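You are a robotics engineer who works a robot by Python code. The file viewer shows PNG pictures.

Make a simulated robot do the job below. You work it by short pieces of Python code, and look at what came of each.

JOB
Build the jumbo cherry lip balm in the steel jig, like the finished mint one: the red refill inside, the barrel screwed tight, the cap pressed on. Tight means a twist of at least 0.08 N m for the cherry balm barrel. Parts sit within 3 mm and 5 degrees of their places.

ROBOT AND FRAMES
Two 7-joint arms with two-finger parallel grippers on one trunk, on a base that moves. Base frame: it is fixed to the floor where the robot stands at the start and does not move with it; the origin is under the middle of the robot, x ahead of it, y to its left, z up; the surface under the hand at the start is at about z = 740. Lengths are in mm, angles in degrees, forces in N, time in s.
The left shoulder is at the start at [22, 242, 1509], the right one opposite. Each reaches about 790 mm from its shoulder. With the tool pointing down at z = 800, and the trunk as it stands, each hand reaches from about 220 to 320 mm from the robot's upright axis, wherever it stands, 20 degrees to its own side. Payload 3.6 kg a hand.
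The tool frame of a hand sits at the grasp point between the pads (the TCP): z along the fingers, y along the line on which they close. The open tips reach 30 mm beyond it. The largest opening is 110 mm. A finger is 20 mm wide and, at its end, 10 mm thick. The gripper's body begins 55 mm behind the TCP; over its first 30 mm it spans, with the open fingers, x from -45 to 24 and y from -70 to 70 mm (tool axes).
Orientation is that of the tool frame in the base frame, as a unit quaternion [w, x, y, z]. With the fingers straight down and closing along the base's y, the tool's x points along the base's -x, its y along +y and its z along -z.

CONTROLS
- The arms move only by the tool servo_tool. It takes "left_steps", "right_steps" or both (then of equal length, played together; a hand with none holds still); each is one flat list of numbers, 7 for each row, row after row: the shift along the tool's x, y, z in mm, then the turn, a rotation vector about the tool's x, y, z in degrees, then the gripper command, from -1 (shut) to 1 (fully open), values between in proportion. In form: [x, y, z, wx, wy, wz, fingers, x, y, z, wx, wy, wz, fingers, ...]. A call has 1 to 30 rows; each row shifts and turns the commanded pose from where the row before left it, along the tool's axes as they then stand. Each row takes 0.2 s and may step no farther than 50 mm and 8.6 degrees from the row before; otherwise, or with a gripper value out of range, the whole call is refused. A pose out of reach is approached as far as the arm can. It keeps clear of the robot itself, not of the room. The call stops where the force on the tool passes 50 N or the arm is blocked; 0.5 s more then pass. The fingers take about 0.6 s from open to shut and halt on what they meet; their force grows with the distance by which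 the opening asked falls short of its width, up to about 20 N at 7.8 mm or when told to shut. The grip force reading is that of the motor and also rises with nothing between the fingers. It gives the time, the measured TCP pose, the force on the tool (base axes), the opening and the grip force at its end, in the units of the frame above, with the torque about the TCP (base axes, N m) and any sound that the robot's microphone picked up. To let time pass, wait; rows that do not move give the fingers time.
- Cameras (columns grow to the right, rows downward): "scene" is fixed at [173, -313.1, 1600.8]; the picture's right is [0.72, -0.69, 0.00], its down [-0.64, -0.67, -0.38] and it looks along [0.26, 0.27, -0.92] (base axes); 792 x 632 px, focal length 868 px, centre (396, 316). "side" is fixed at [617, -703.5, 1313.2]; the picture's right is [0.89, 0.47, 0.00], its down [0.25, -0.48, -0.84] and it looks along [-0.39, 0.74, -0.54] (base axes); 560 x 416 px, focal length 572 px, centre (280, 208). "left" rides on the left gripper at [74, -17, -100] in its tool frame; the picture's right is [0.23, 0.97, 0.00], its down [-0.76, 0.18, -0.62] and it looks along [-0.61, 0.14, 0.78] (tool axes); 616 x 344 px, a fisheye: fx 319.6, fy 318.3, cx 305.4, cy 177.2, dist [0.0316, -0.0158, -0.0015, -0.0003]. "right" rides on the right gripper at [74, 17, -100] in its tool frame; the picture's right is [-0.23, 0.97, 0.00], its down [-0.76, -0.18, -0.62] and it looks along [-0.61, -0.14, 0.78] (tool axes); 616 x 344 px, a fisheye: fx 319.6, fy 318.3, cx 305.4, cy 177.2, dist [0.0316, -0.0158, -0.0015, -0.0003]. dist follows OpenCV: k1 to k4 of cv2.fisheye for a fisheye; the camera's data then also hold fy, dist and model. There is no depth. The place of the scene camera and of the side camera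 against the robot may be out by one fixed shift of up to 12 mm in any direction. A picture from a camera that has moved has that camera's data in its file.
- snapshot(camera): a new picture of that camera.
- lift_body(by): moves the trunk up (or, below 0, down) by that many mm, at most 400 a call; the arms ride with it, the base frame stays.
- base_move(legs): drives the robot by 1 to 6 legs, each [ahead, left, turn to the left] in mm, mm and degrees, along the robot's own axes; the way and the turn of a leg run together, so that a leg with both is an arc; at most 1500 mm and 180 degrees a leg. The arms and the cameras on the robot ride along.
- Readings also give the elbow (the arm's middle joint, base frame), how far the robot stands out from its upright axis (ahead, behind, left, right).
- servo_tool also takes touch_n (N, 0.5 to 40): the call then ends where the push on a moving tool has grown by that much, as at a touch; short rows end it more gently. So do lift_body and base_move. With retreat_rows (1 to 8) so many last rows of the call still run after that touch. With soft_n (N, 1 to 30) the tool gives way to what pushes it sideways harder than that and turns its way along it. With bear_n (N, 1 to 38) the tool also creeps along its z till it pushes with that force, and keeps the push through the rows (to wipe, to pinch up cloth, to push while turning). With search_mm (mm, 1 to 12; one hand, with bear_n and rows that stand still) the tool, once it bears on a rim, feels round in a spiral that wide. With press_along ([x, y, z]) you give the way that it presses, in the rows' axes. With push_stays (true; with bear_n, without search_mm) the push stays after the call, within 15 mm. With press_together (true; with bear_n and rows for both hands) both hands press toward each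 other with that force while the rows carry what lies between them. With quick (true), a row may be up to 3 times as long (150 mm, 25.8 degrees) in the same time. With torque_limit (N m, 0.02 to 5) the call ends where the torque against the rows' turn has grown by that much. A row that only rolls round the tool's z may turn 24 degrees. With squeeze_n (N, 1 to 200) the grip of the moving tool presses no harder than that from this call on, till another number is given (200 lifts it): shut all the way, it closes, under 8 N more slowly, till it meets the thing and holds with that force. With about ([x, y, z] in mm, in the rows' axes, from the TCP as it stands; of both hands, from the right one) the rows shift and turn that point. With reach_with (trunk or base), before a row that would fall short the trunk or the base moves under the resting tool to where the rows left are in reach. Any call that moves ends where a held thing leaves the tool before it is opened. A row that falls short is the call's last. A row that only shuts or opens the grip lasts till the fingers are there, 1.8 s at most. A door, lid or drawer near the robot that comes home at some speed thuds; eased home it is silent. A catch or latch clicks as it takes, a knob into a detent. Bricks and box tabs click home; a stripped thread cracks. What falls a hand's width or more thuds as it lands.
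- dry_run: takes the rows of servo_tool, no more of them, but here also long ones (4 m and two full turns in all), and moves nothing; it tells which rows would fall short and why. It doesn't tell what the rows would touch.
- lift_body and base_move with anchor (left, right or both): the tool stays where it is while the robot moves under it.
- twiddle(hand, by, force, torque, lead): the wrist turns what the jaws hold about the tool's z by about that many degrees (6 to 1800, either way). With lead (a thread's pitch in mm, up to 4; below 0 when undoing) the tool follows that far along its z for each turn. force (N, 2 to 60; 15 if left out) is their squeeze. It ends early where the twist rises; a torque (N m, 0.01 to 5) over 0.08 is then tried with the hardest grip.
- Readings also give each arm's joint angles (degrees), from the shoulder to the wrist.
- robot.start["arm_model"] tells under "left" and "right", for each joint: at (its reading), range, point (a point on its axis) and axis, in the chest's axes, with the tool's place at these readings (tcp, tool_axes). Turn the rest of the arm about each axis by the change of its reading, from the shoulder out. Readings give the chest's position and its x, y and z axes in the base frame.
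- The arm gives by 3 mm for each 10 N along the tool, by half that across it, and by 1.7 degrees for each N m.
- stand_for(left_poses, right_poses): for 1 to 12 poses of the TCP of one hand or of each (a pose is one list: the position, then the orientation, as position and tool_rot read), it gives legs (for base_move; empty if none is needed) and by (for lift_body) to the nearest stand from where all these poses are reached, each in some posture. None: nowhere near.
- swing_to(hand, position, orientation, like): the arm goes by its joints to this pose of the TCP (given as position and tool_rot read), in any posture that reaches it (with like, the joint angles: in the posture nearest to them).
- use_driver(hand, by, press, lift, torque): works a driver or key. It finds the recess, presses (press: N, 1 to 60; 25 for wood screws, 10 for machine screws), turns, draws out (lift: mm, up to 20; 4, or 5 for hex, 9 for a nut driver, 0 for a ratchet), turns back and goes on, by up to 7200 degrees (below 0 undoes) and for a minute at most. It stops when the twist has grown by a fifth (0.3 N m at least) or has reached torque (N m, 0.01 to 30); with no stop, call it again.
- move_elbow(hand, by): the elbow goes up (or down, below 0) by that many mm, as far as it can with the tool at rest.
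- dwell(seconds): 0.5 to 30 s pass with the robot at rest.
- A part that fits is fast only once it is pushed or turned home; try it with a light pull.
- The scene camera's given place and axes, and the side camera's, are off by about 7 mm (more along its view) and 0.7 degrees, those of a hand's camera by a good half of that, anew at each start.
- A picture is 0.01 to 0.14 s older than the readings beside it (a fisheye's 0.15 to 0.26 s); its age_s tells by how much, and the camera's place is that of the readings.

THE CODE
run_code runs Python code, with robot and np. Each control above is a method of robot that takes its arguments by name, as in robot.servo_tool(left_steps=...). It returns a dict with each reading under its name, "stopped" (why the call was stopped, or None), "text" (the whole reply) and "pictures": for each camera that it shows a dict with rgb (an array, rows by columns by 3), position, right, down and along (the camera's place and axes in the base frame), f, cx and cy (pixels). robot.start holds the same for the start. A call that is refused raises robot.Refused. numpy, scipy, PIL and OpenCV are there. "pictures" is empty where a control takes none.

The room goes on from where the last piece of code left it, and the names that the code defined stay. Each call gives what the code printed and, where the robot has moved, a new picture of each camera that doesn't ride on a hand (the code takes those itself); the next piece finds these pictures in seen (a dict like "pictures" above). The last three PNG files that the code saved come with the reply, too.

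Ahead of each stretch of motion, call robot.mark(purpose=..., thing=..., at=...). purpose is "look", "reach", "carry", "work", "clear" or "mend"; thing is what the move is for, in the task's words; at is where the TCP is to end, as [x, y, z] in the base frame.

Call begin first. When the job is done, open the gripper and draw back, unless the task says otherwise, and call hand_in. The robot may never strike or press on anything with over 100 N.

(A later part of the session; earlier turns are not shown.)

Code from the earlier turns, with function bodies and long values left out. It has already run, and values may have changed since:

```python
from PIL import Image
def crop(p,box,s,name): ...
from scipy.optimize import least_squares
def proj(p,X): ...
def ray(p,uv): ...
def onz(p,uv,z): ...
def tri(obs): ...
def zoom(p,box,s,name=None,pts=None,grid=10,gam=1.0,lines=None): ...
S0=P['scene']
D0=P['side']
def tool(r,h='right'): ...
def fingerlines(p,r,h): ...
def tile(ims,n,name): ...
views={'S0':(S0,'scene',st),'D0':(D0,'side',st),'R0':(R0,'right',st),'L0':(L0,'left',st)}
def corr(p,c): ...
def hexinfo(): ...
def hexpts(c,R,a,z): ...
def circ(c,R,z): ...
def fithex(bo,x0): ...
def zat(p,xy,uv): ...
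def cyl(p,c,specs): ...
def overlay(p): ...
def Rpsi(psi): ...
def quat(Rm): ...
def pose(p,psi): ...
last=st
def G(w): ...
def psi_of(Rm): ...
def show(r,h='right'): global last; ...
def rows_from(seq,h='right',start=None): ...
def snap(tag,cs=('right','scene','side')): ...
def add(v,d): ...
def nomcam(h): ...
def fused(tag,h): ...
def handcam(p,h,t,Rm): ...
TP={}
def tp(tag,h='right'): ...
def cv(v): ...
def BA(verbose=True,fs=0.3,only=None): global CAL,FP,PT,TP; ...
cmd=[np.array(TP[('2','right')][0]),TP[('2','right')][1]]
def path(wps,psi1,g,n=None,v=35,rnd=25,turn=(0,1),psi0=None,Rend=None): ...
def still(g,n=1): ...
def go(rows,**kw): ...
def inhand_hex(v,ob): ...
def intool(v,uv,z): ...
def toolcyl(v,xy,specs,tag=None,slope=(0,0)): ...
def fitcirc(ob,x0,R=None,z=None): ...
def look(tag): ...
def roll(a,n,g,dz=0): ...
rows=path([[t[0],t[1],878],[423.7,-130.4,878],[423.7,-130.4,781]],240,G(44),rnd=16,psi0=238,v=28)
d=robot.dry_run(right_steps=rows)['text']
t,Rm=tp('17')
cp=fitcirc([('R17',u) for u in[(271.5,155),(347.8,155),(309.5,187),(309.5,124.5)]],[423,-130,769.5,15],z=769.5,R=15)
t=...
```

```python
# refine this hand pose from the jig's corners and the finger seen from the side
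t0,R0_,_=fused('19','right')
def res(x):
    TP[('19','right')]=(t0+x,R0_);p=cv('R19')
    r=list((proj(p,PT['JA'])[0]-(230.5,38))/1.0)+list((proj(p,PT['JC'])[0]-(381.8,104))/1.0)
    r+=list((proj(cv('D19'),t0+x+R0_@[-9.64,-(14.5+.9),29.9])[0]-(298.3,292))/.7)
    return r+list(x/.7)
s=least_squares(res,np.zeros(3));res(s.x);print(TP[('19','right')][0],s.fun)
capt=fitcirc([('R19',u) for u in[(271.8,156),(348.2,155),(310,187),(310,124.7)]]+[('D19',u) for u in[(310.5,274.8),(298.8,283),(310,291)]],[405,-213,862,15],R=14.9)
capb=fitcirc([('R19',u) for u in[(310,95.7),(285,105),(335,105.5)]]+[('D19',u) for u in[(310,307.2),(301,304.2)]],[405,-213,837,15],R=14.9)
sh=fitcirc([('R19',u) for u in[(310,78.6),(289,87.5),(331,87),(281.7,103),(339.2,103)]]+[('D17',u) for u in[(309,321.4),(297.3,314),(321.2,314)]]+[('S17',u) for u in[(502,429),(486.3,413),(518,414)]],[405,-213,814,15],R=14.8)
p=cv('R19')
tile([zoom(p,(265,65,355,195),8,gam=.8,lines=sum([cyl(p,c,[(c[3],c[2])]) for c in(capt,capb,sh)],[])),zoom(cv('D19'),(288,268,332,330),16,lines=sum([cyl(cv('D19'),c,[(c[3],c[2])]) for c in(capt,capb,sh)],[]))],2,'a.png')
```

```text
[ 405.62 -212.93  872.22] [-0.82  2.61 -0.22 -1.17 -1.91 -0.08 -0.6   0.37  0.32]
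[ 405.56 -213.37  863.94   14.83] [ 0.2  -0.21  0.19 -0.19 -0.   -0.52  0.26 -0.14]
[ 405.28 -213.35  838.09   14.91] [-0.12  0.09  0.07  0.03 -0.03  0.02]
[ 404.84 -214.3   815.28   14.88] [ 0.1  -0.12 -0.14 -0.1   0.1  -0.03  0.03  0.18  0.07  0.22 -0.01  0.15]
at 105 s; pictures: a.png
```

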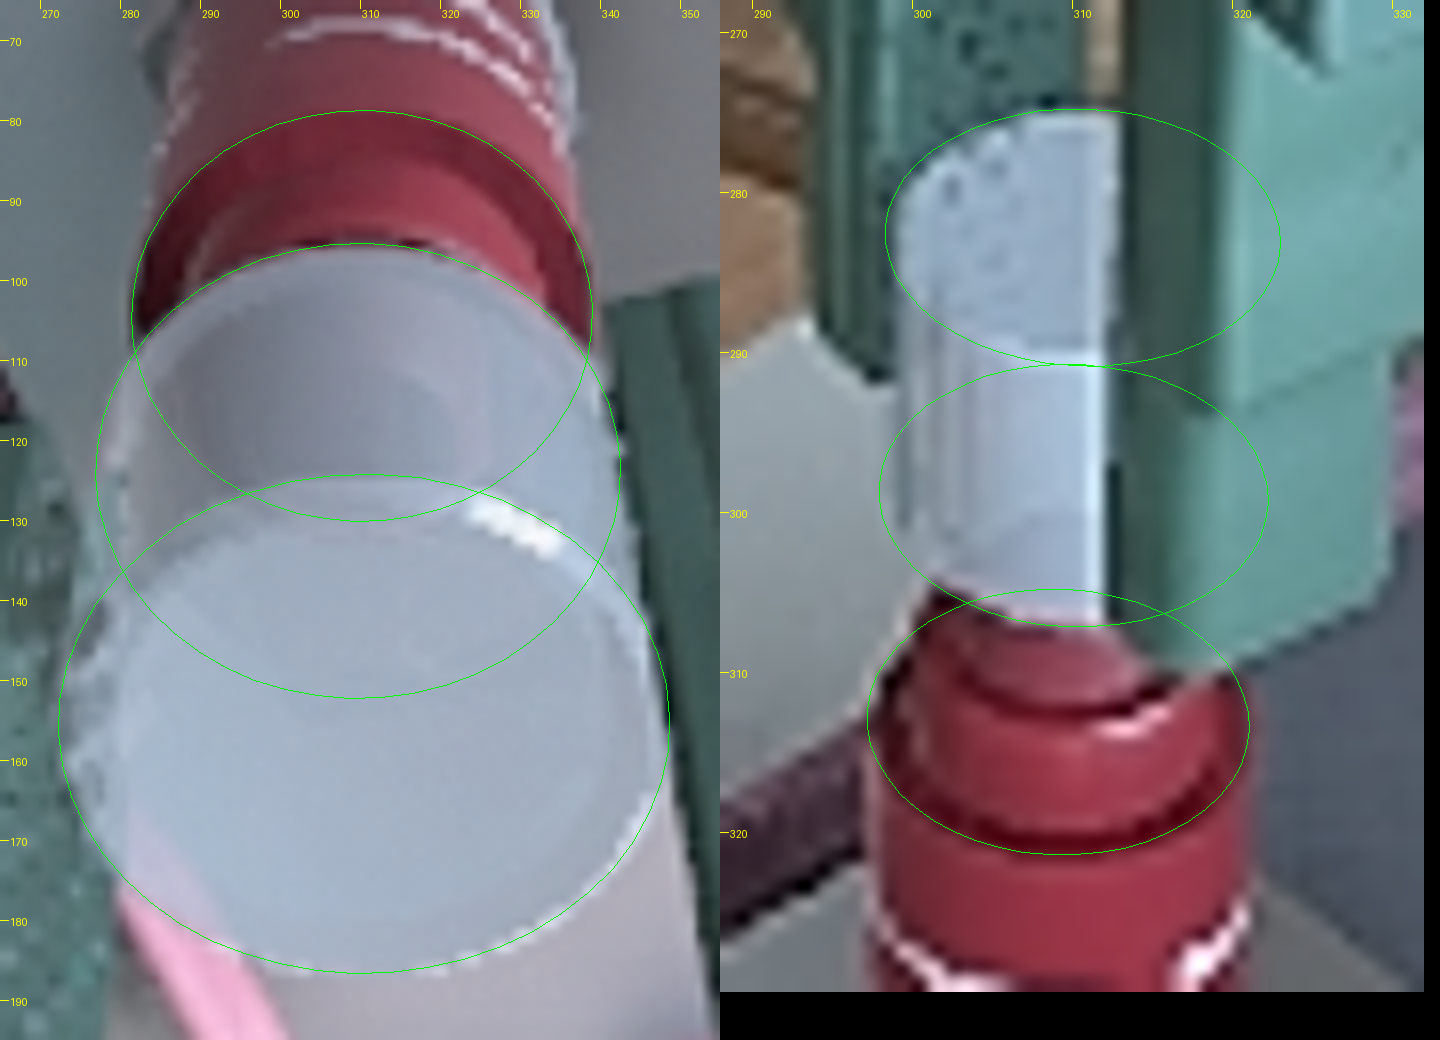

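```python
cmd[:]=list(tp('19'));t,Rm=cmd
x,y=t[0]-0.6,t[1]-1.0
robot.mark(purpose='carry',thing='clear cap onto the barrel',at=[x,y,849.4])
go(rows_from([([x,y,t[2]-d],Rm,-1) for d in (3,7,10.5,13,15,17,19,20.5,22,23.5,25)],start=cmd),touch_n=3)
snap('20',('right','side'));print(fused('20','right')[0]);look('20')
```

```text
t 107.8 stop stopped in row 11 (right hand): the force on the tool changed by as much as was asked; the commanded pose now lies on the row's line, as far along as the tool got | p [ 404.5 -213.7  849.3] psi -120.2 tilt [0. 0.] F [0.5, 0.7, 0.6] T [-0.04, 0.0, -0.02] w 29.0 gf 20.5 q [16.4, 14.3, -18.7, 101.2, 146.1, 137.1, -90.1]
    ["right joints allow a turn about the tool's z of: [90.0, -100.0]", "stopped in row 11 (right hand): the force on the tool changed by as much as was asked; the commanded pose now lies on the row's line, as far along as the tool got"]
    aim [ 405.02 -213.93  847.22] read-aim [-0.52  0.23  2.08]
[ 405.15 -214.86  848.98]
at 108 s; pictures: scene, side, a.png
```

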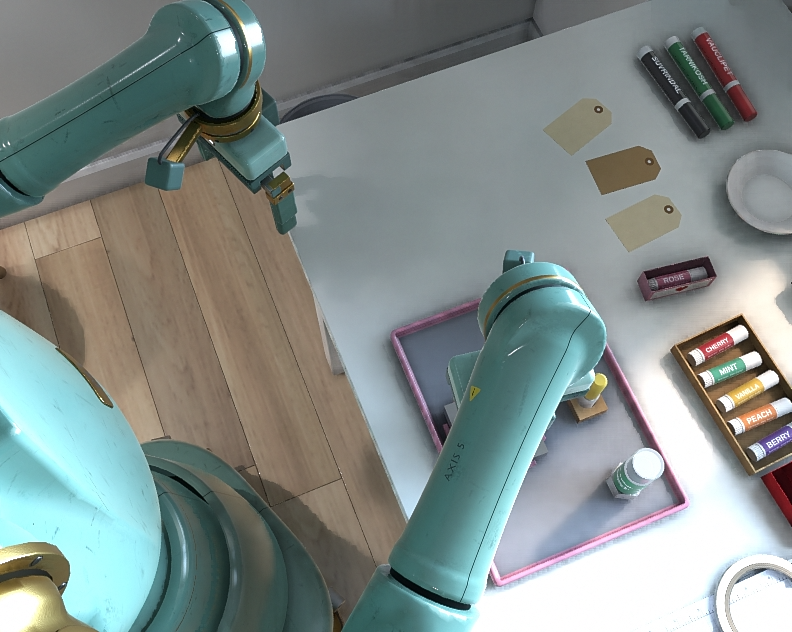

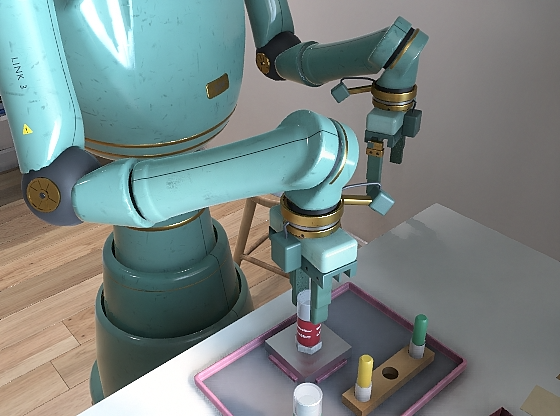

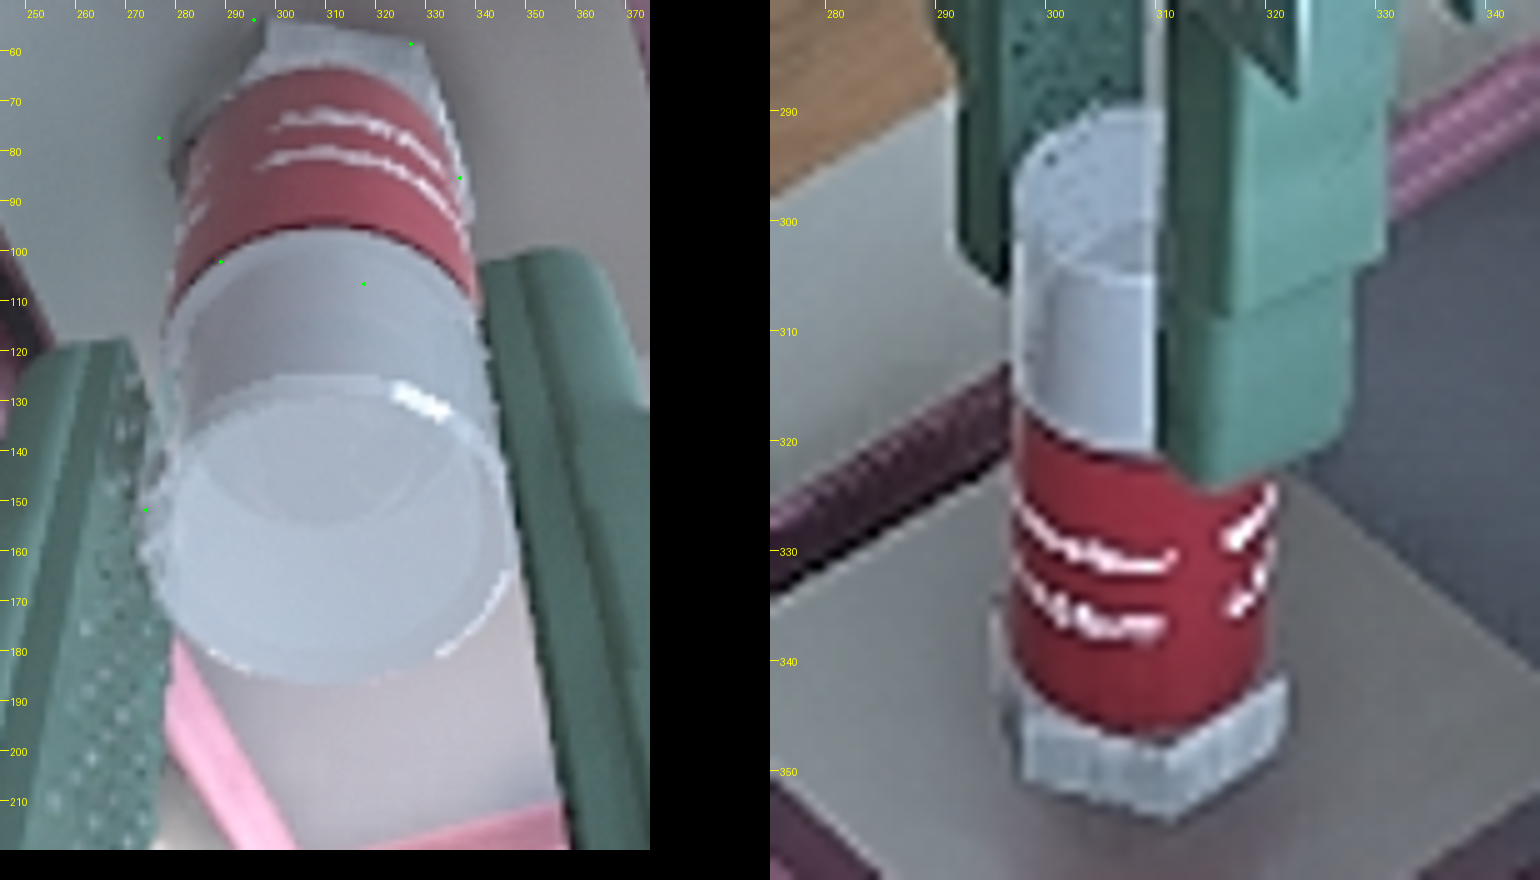

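```python
cmd[:]=list(tp('20'))
robot.mark(purpose='work',thing='press the cap home',at=[405,-214.3,848])
go(still(-1,10),bear_n=22)
snap('21',('right','side'));print(fused('21','right')[0]);look('21')
```

```text
t 110.0 stop None | p [ 405.5 -213.3  847.7] psi -120.2 tilt [ 0.47 -0.13] F [-1.1, -0.3, 21.0] T [-0.07, -0.01, -0.01] w 29.0 gf 20.3 q [16.1, 13.7, -18.2, 100.9, 146.0, 135.9, -89.9]
    ["right joints allow a turn about the tool's z of: [80.0, -100.0]", 'heard: snap']
    aim [ 405.15 -214.86  848.98] read-aim [ 0.35  1.56 -1.28]
[ 405.39 -213.57  847.04]
at 110 s; pictures: scene, side, a.png
```

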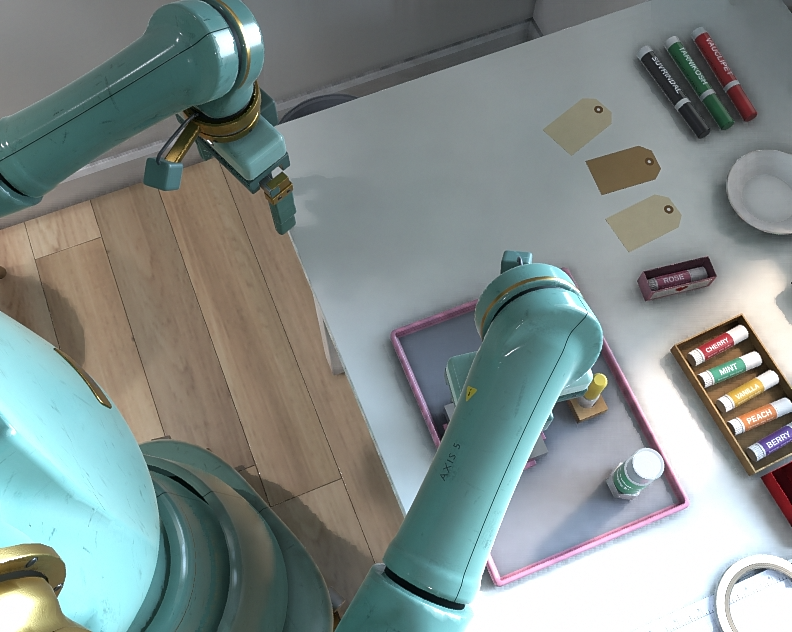

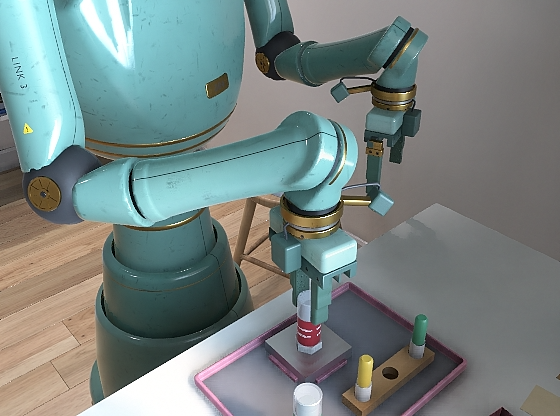

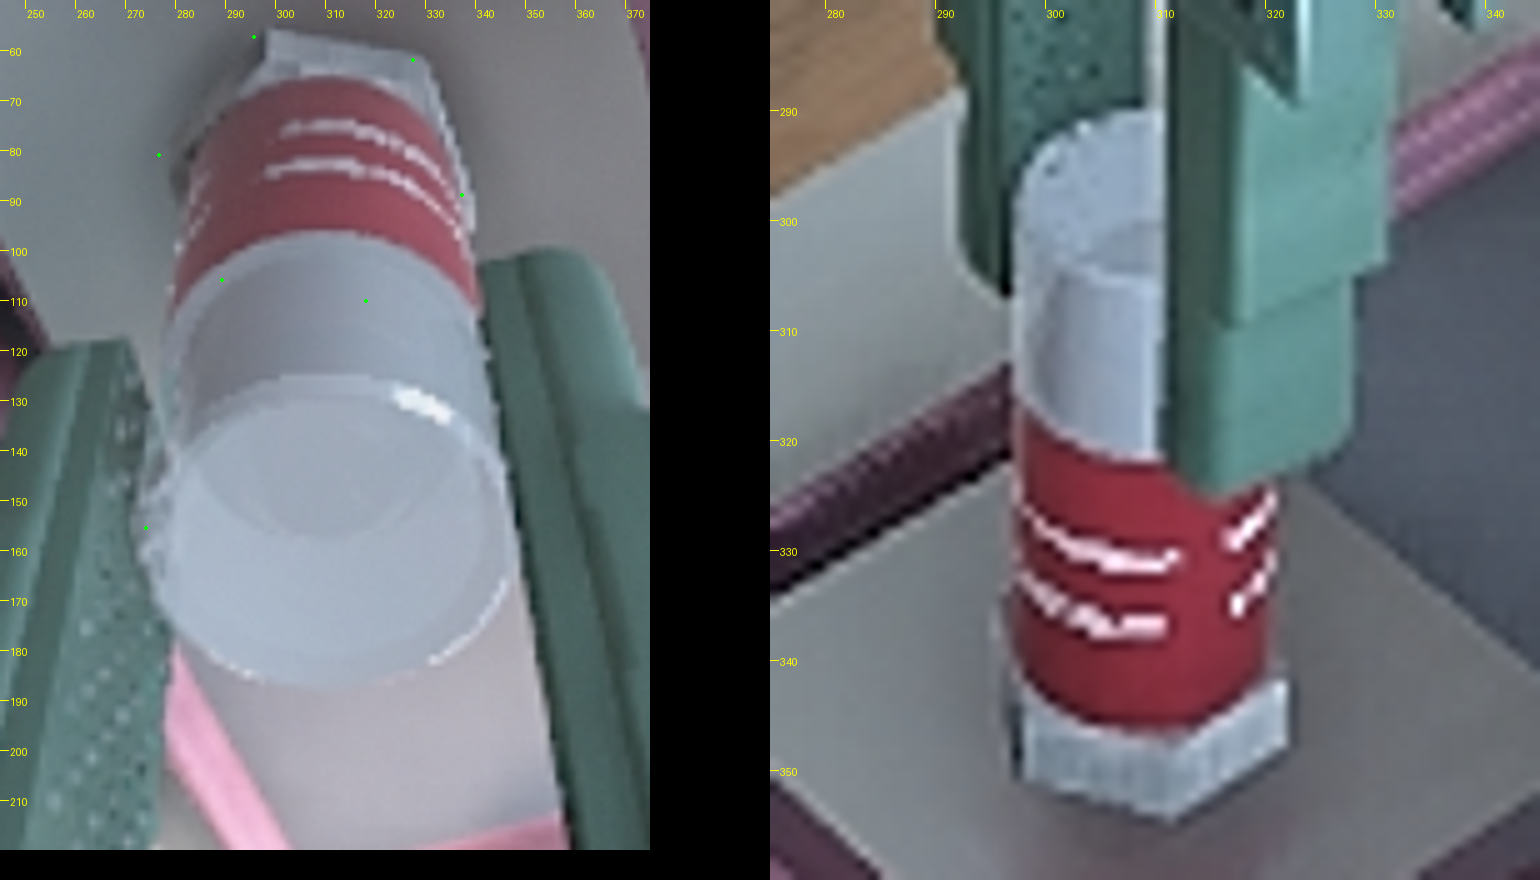

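```python
cmd[:]=list(tp('21'));t,Rm=cmd
robot.mark(purpose='work',thing='check the cap with a light pull',at=[t[0],t[1],t[2]+4.5])
go([0,0,-1.5,0,0,0,-1]*3+still(-1,2),touch_n=3)
snap('22',('right','side'));print(fused('22','right')[0]);look('22')
```

```text
t 111.0 stop stopped in row 2 (right hand): the force on the tool changed by as much as was asked; the commanded pose now lies on the row's line, as far along as the tool got | p [ 404.  -212.8  848.2] psi -120.2 tilt [ 0.57 -0.07] F [0.1, -0.5, 1.2] T [0.01, 0.01, -0.03] w 29.0 gf 20.0 q [15.9, 13.9, -18.3, 101.5, 145.8, 136.3, -89.9]
    ["right joints allow a turn about the tool's z of: [80.0, -100.0]", "stopped in row 2 (right hand): the force on the tool changed by as much as was asked; the commanded pose now lies on the row's line, as far along as the tool got"]
    aim [ 405.36 -213.56  851.54] read-aim [-1.36  0.76 -3.34]
[ 404.02 -214.46  848.04]
at 111 s; pictures: scene, side, a.png
```

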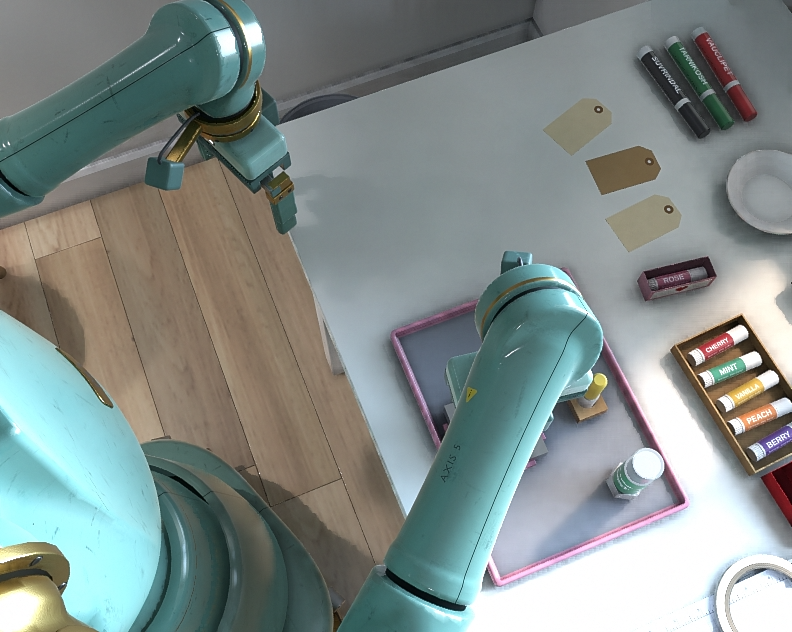

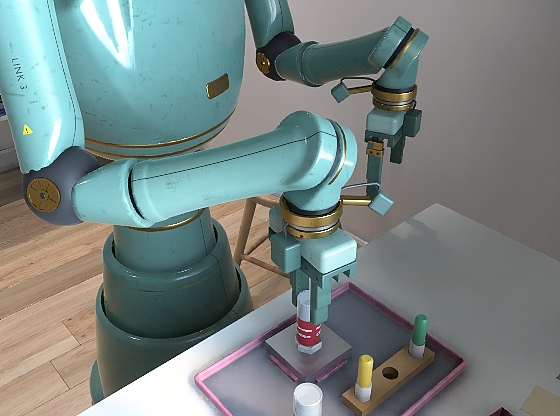

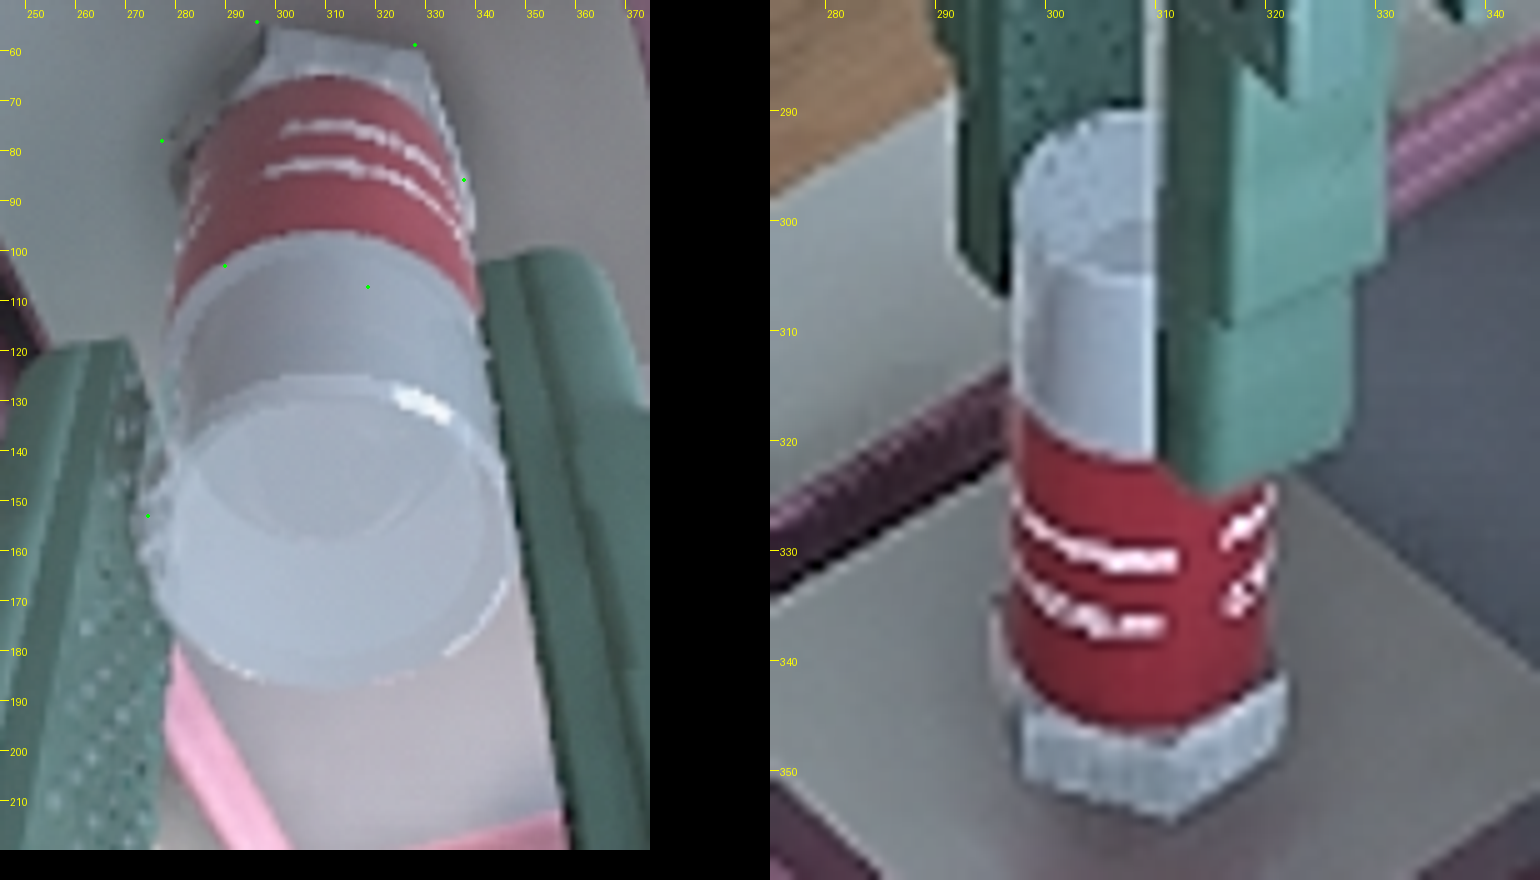

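```python
cmd[:]=list(tp('22'));t,Rm=cmd
robot.mark(purpose='work',thing='check the cap with a light pull',at=[t[0],t[1],t[2]+3.6])
go([0,0,-1.2,0,0,0,-1]*3+still(-1,2))
snap('23',('right','side'));print(fused('23','right')[0]);look('23')
```

```text
t 112.3 stop None | p [ 403.7 -214.2  852. ] psi -119.6 tilt [0.26 0.02] F [2.2, 0.5, -0.1] T [0.07, -0.17, -0.05] w 29.0 gf 20.0 q [16.3, 14.5, -18.8, 101.9, 146.0, 137.4, -90.4]
    ["right joints allow a turn about the tool's z of: [90.0, -100.0]"]
    aim [ 403.99 -214.45  851.64] read-aim [-0.29  0.25  0.36]
[ 404.57 -214.7   852.06]
at 112 s; pictures: scene, side, a.png
```

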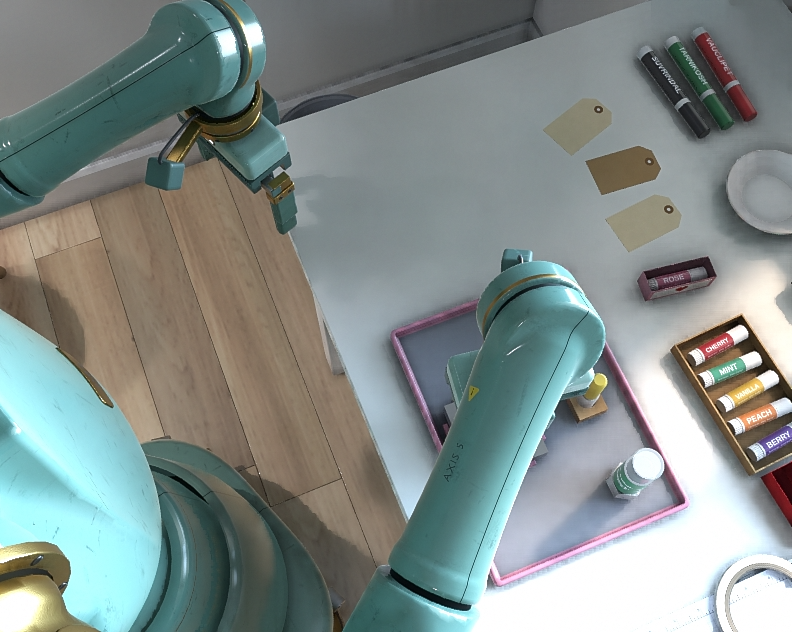

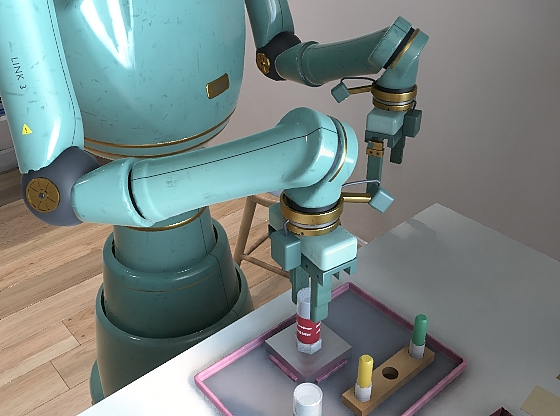

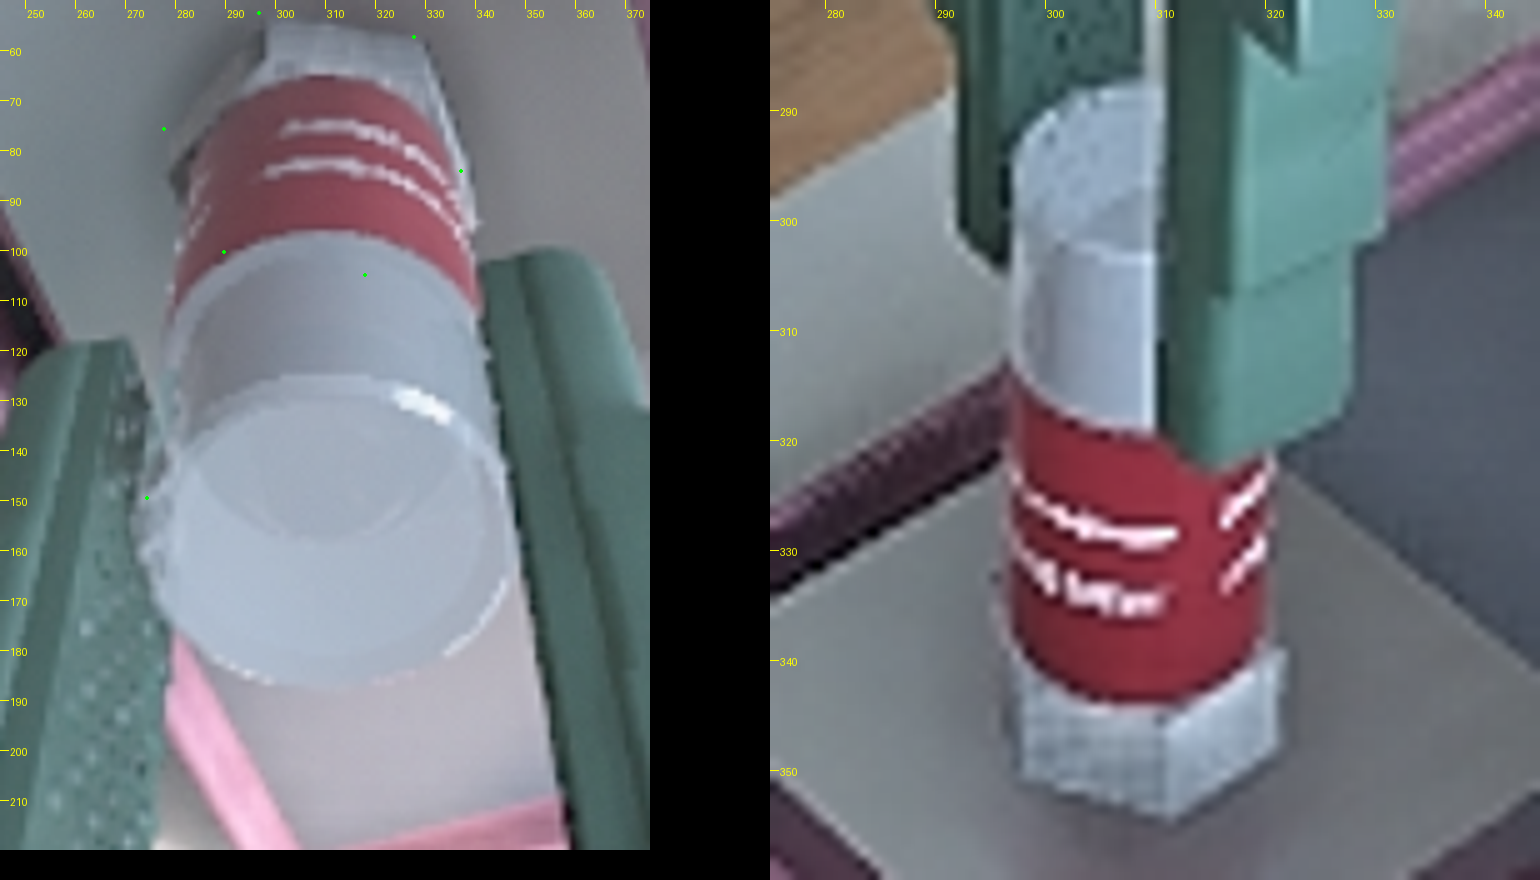

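```python
cmd[:]=list(tp('23'));t,Rm=cmd
robot.mark(purpose='carry',thing='finished cherry balm back down in the jig',at=[t[0]+.4,t[1],848])
go(rows_from([([t[0]+.4,t[1]+.1,t[2]-d],Rm,-1) for d in (1.5,3,4,4.8,5.5)],start=cmd),touch_n=4)
if last['right_position'][2]<850:
    t=tool(last)[0];cmd[:]=list(tool(last))
    robot.mark(purpose='clear',thing='finished cherry balm',at=[375,-300,930])
    go(still(G(60)))
    go(path([[t[0],t[1],915],[375,-300,930]],240,lambda a:G(60+50*min(1,a*1.5)),rnd=28,psi0=240,v=28))
    snap('24')
    tile([zoom(cv('D24'),(255,275,395,416),6),zoom(cv('S24'),(430,370,570,510),6)],2,'a.png')
    zoom(cv('D24'),(280,280,340,360),12,'b.png',lines=cyl(cv('D24'),[404.4,-214.2],[(15,752.1+87.4),(15,814.3),(15,772.2)]))
    d=np.abs(views['D24'][0]['rgb'].astype(int)-D0['rgb'].astype(int)).clip(0,85)*3
    e=np.abs(views['S24'][0]['rgb'].astype(int)-S0['rgb'].astype(int)).clip(0,85)*3
    tile([Image.fromarray(e.astype('uint8')),Image.fromarray(d.astype('uint8'))],2,'c.png')
```

```text
t 114.0 stop stopped in row 5 (right hand): the force on the tool changed by as much as was asked; the commanded pose now lies on the row's line, as far along as the tool got | p [ 403.7 -214.1  849. ] psi -119.7 tilt [ 0.06 -0.1 ] F [-0.1, 0.4, 0.7] T [0.05, 0.04, -0.01] w 29.0 gf 20.2 q [16.2, 14.0, -18.5, 101.0, 146.2, 136.6, -90.4]
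    ["right joints allow a turn about the tool's z of: [80.0, -100.0]", "stopped in row 5 (right hand): the force on the tool changed by as much as was asked; the commanded pose now lies on the row's line, as far along as the tool got"]
    aim [ 404.97 -214.6   846.56] read-aim [-1.27  0.5   2.44]
t 114.5 stop None | p [ 403.6 -214.1  847.5] psi -119.7 tilt [ 0.06 -0.1 ] F [0.9, 0.4, 1.6] T [0.01, 0.03, 0.01] w 60.2 gf 0.0 q [16.1, 14.1, -18.4, 101.1, 146.2, 136.5, -90.5]
    ["right joints allow a turn about the tool's z of: [80.0, -100.0]"]
    aim [ 403.7 -214.1  849. ] read-aim [-0.1  0.  -1.5]
t 116.3 stop None | p [ 376.6 -299.4  927.3] psi -120.0 tilt [0.08 0.31] F [0.3, 0.0, -0.5] T [0.0, -0.01, 0.03] w 109.7 gf 0.1 q [15.3, 32.9, -12.7, 116.4, 153.8, 153.5, -98.0]
    ["right joints allow a turn about the tool's z of: [280.0, -80.0]"]
    aim [ 375. -300.  930.] read-aim [ 1.6  0.6 -2.7]
at 116 s; pictures: scene, side, a.png, b.png, c.png
```

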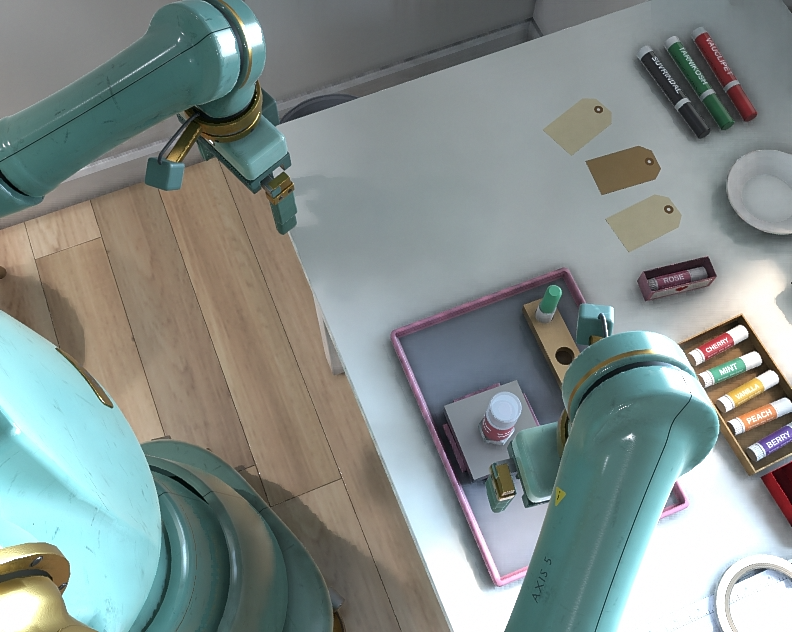

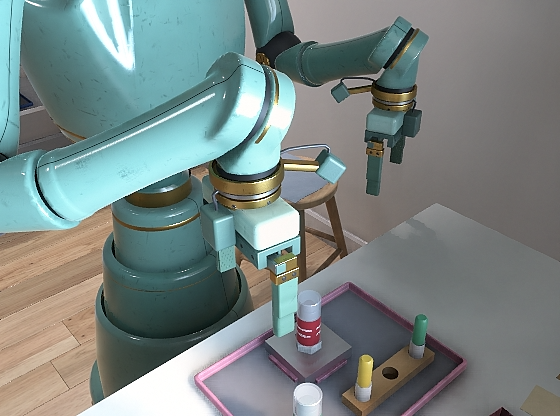

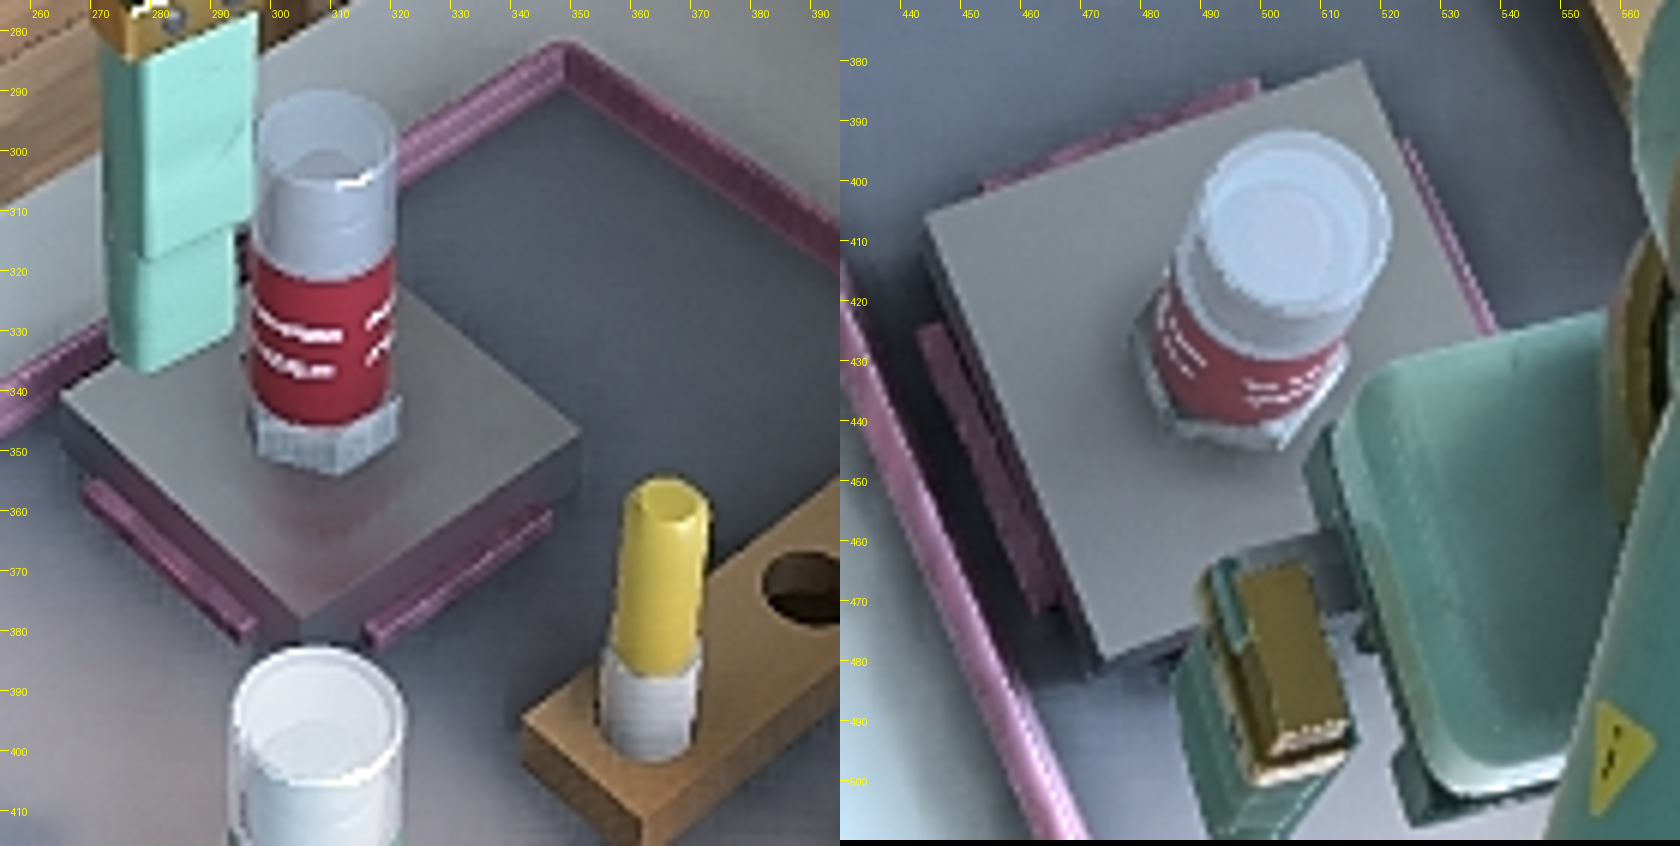

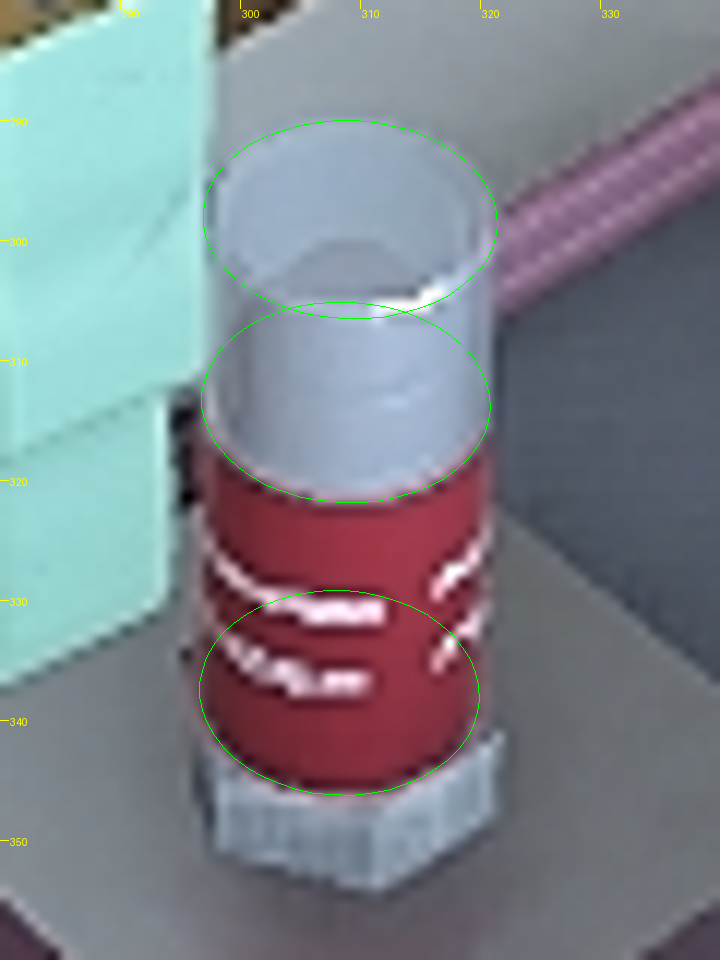

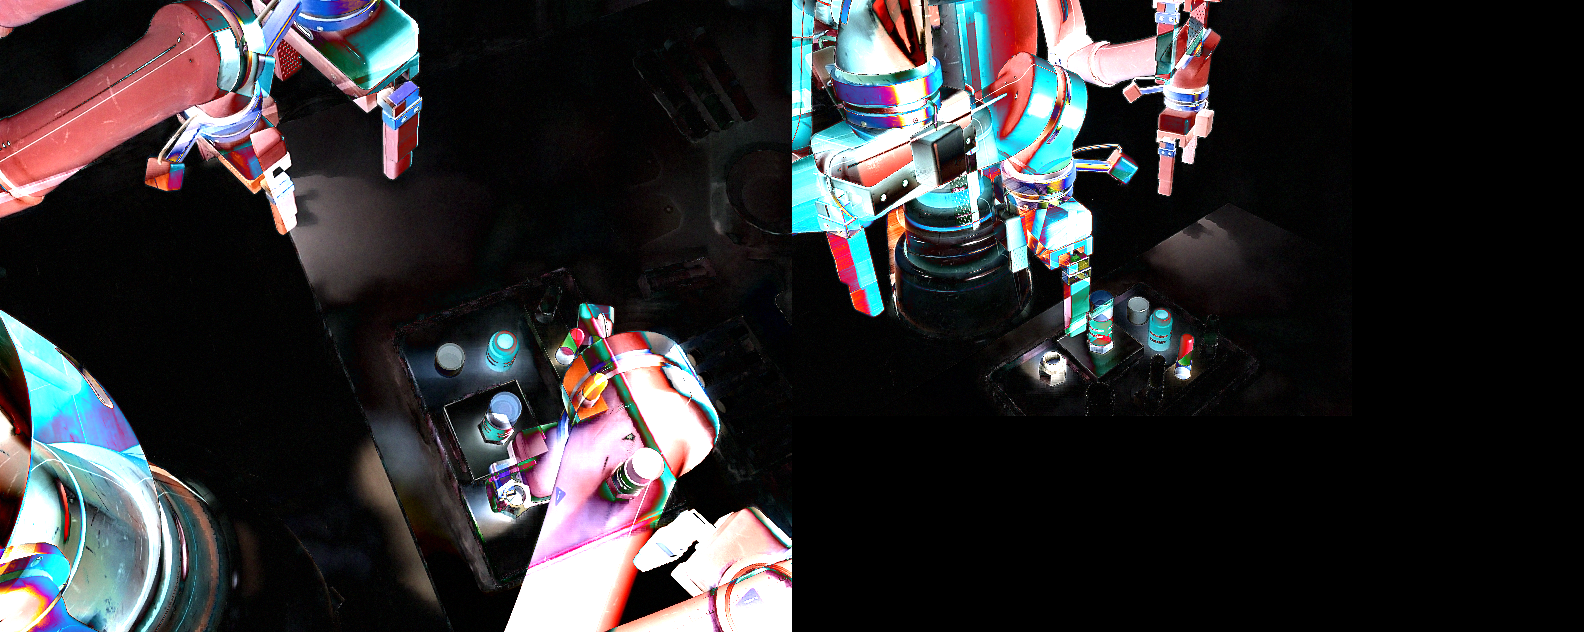

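Request:
hand_in()

```text
Handed in.
```

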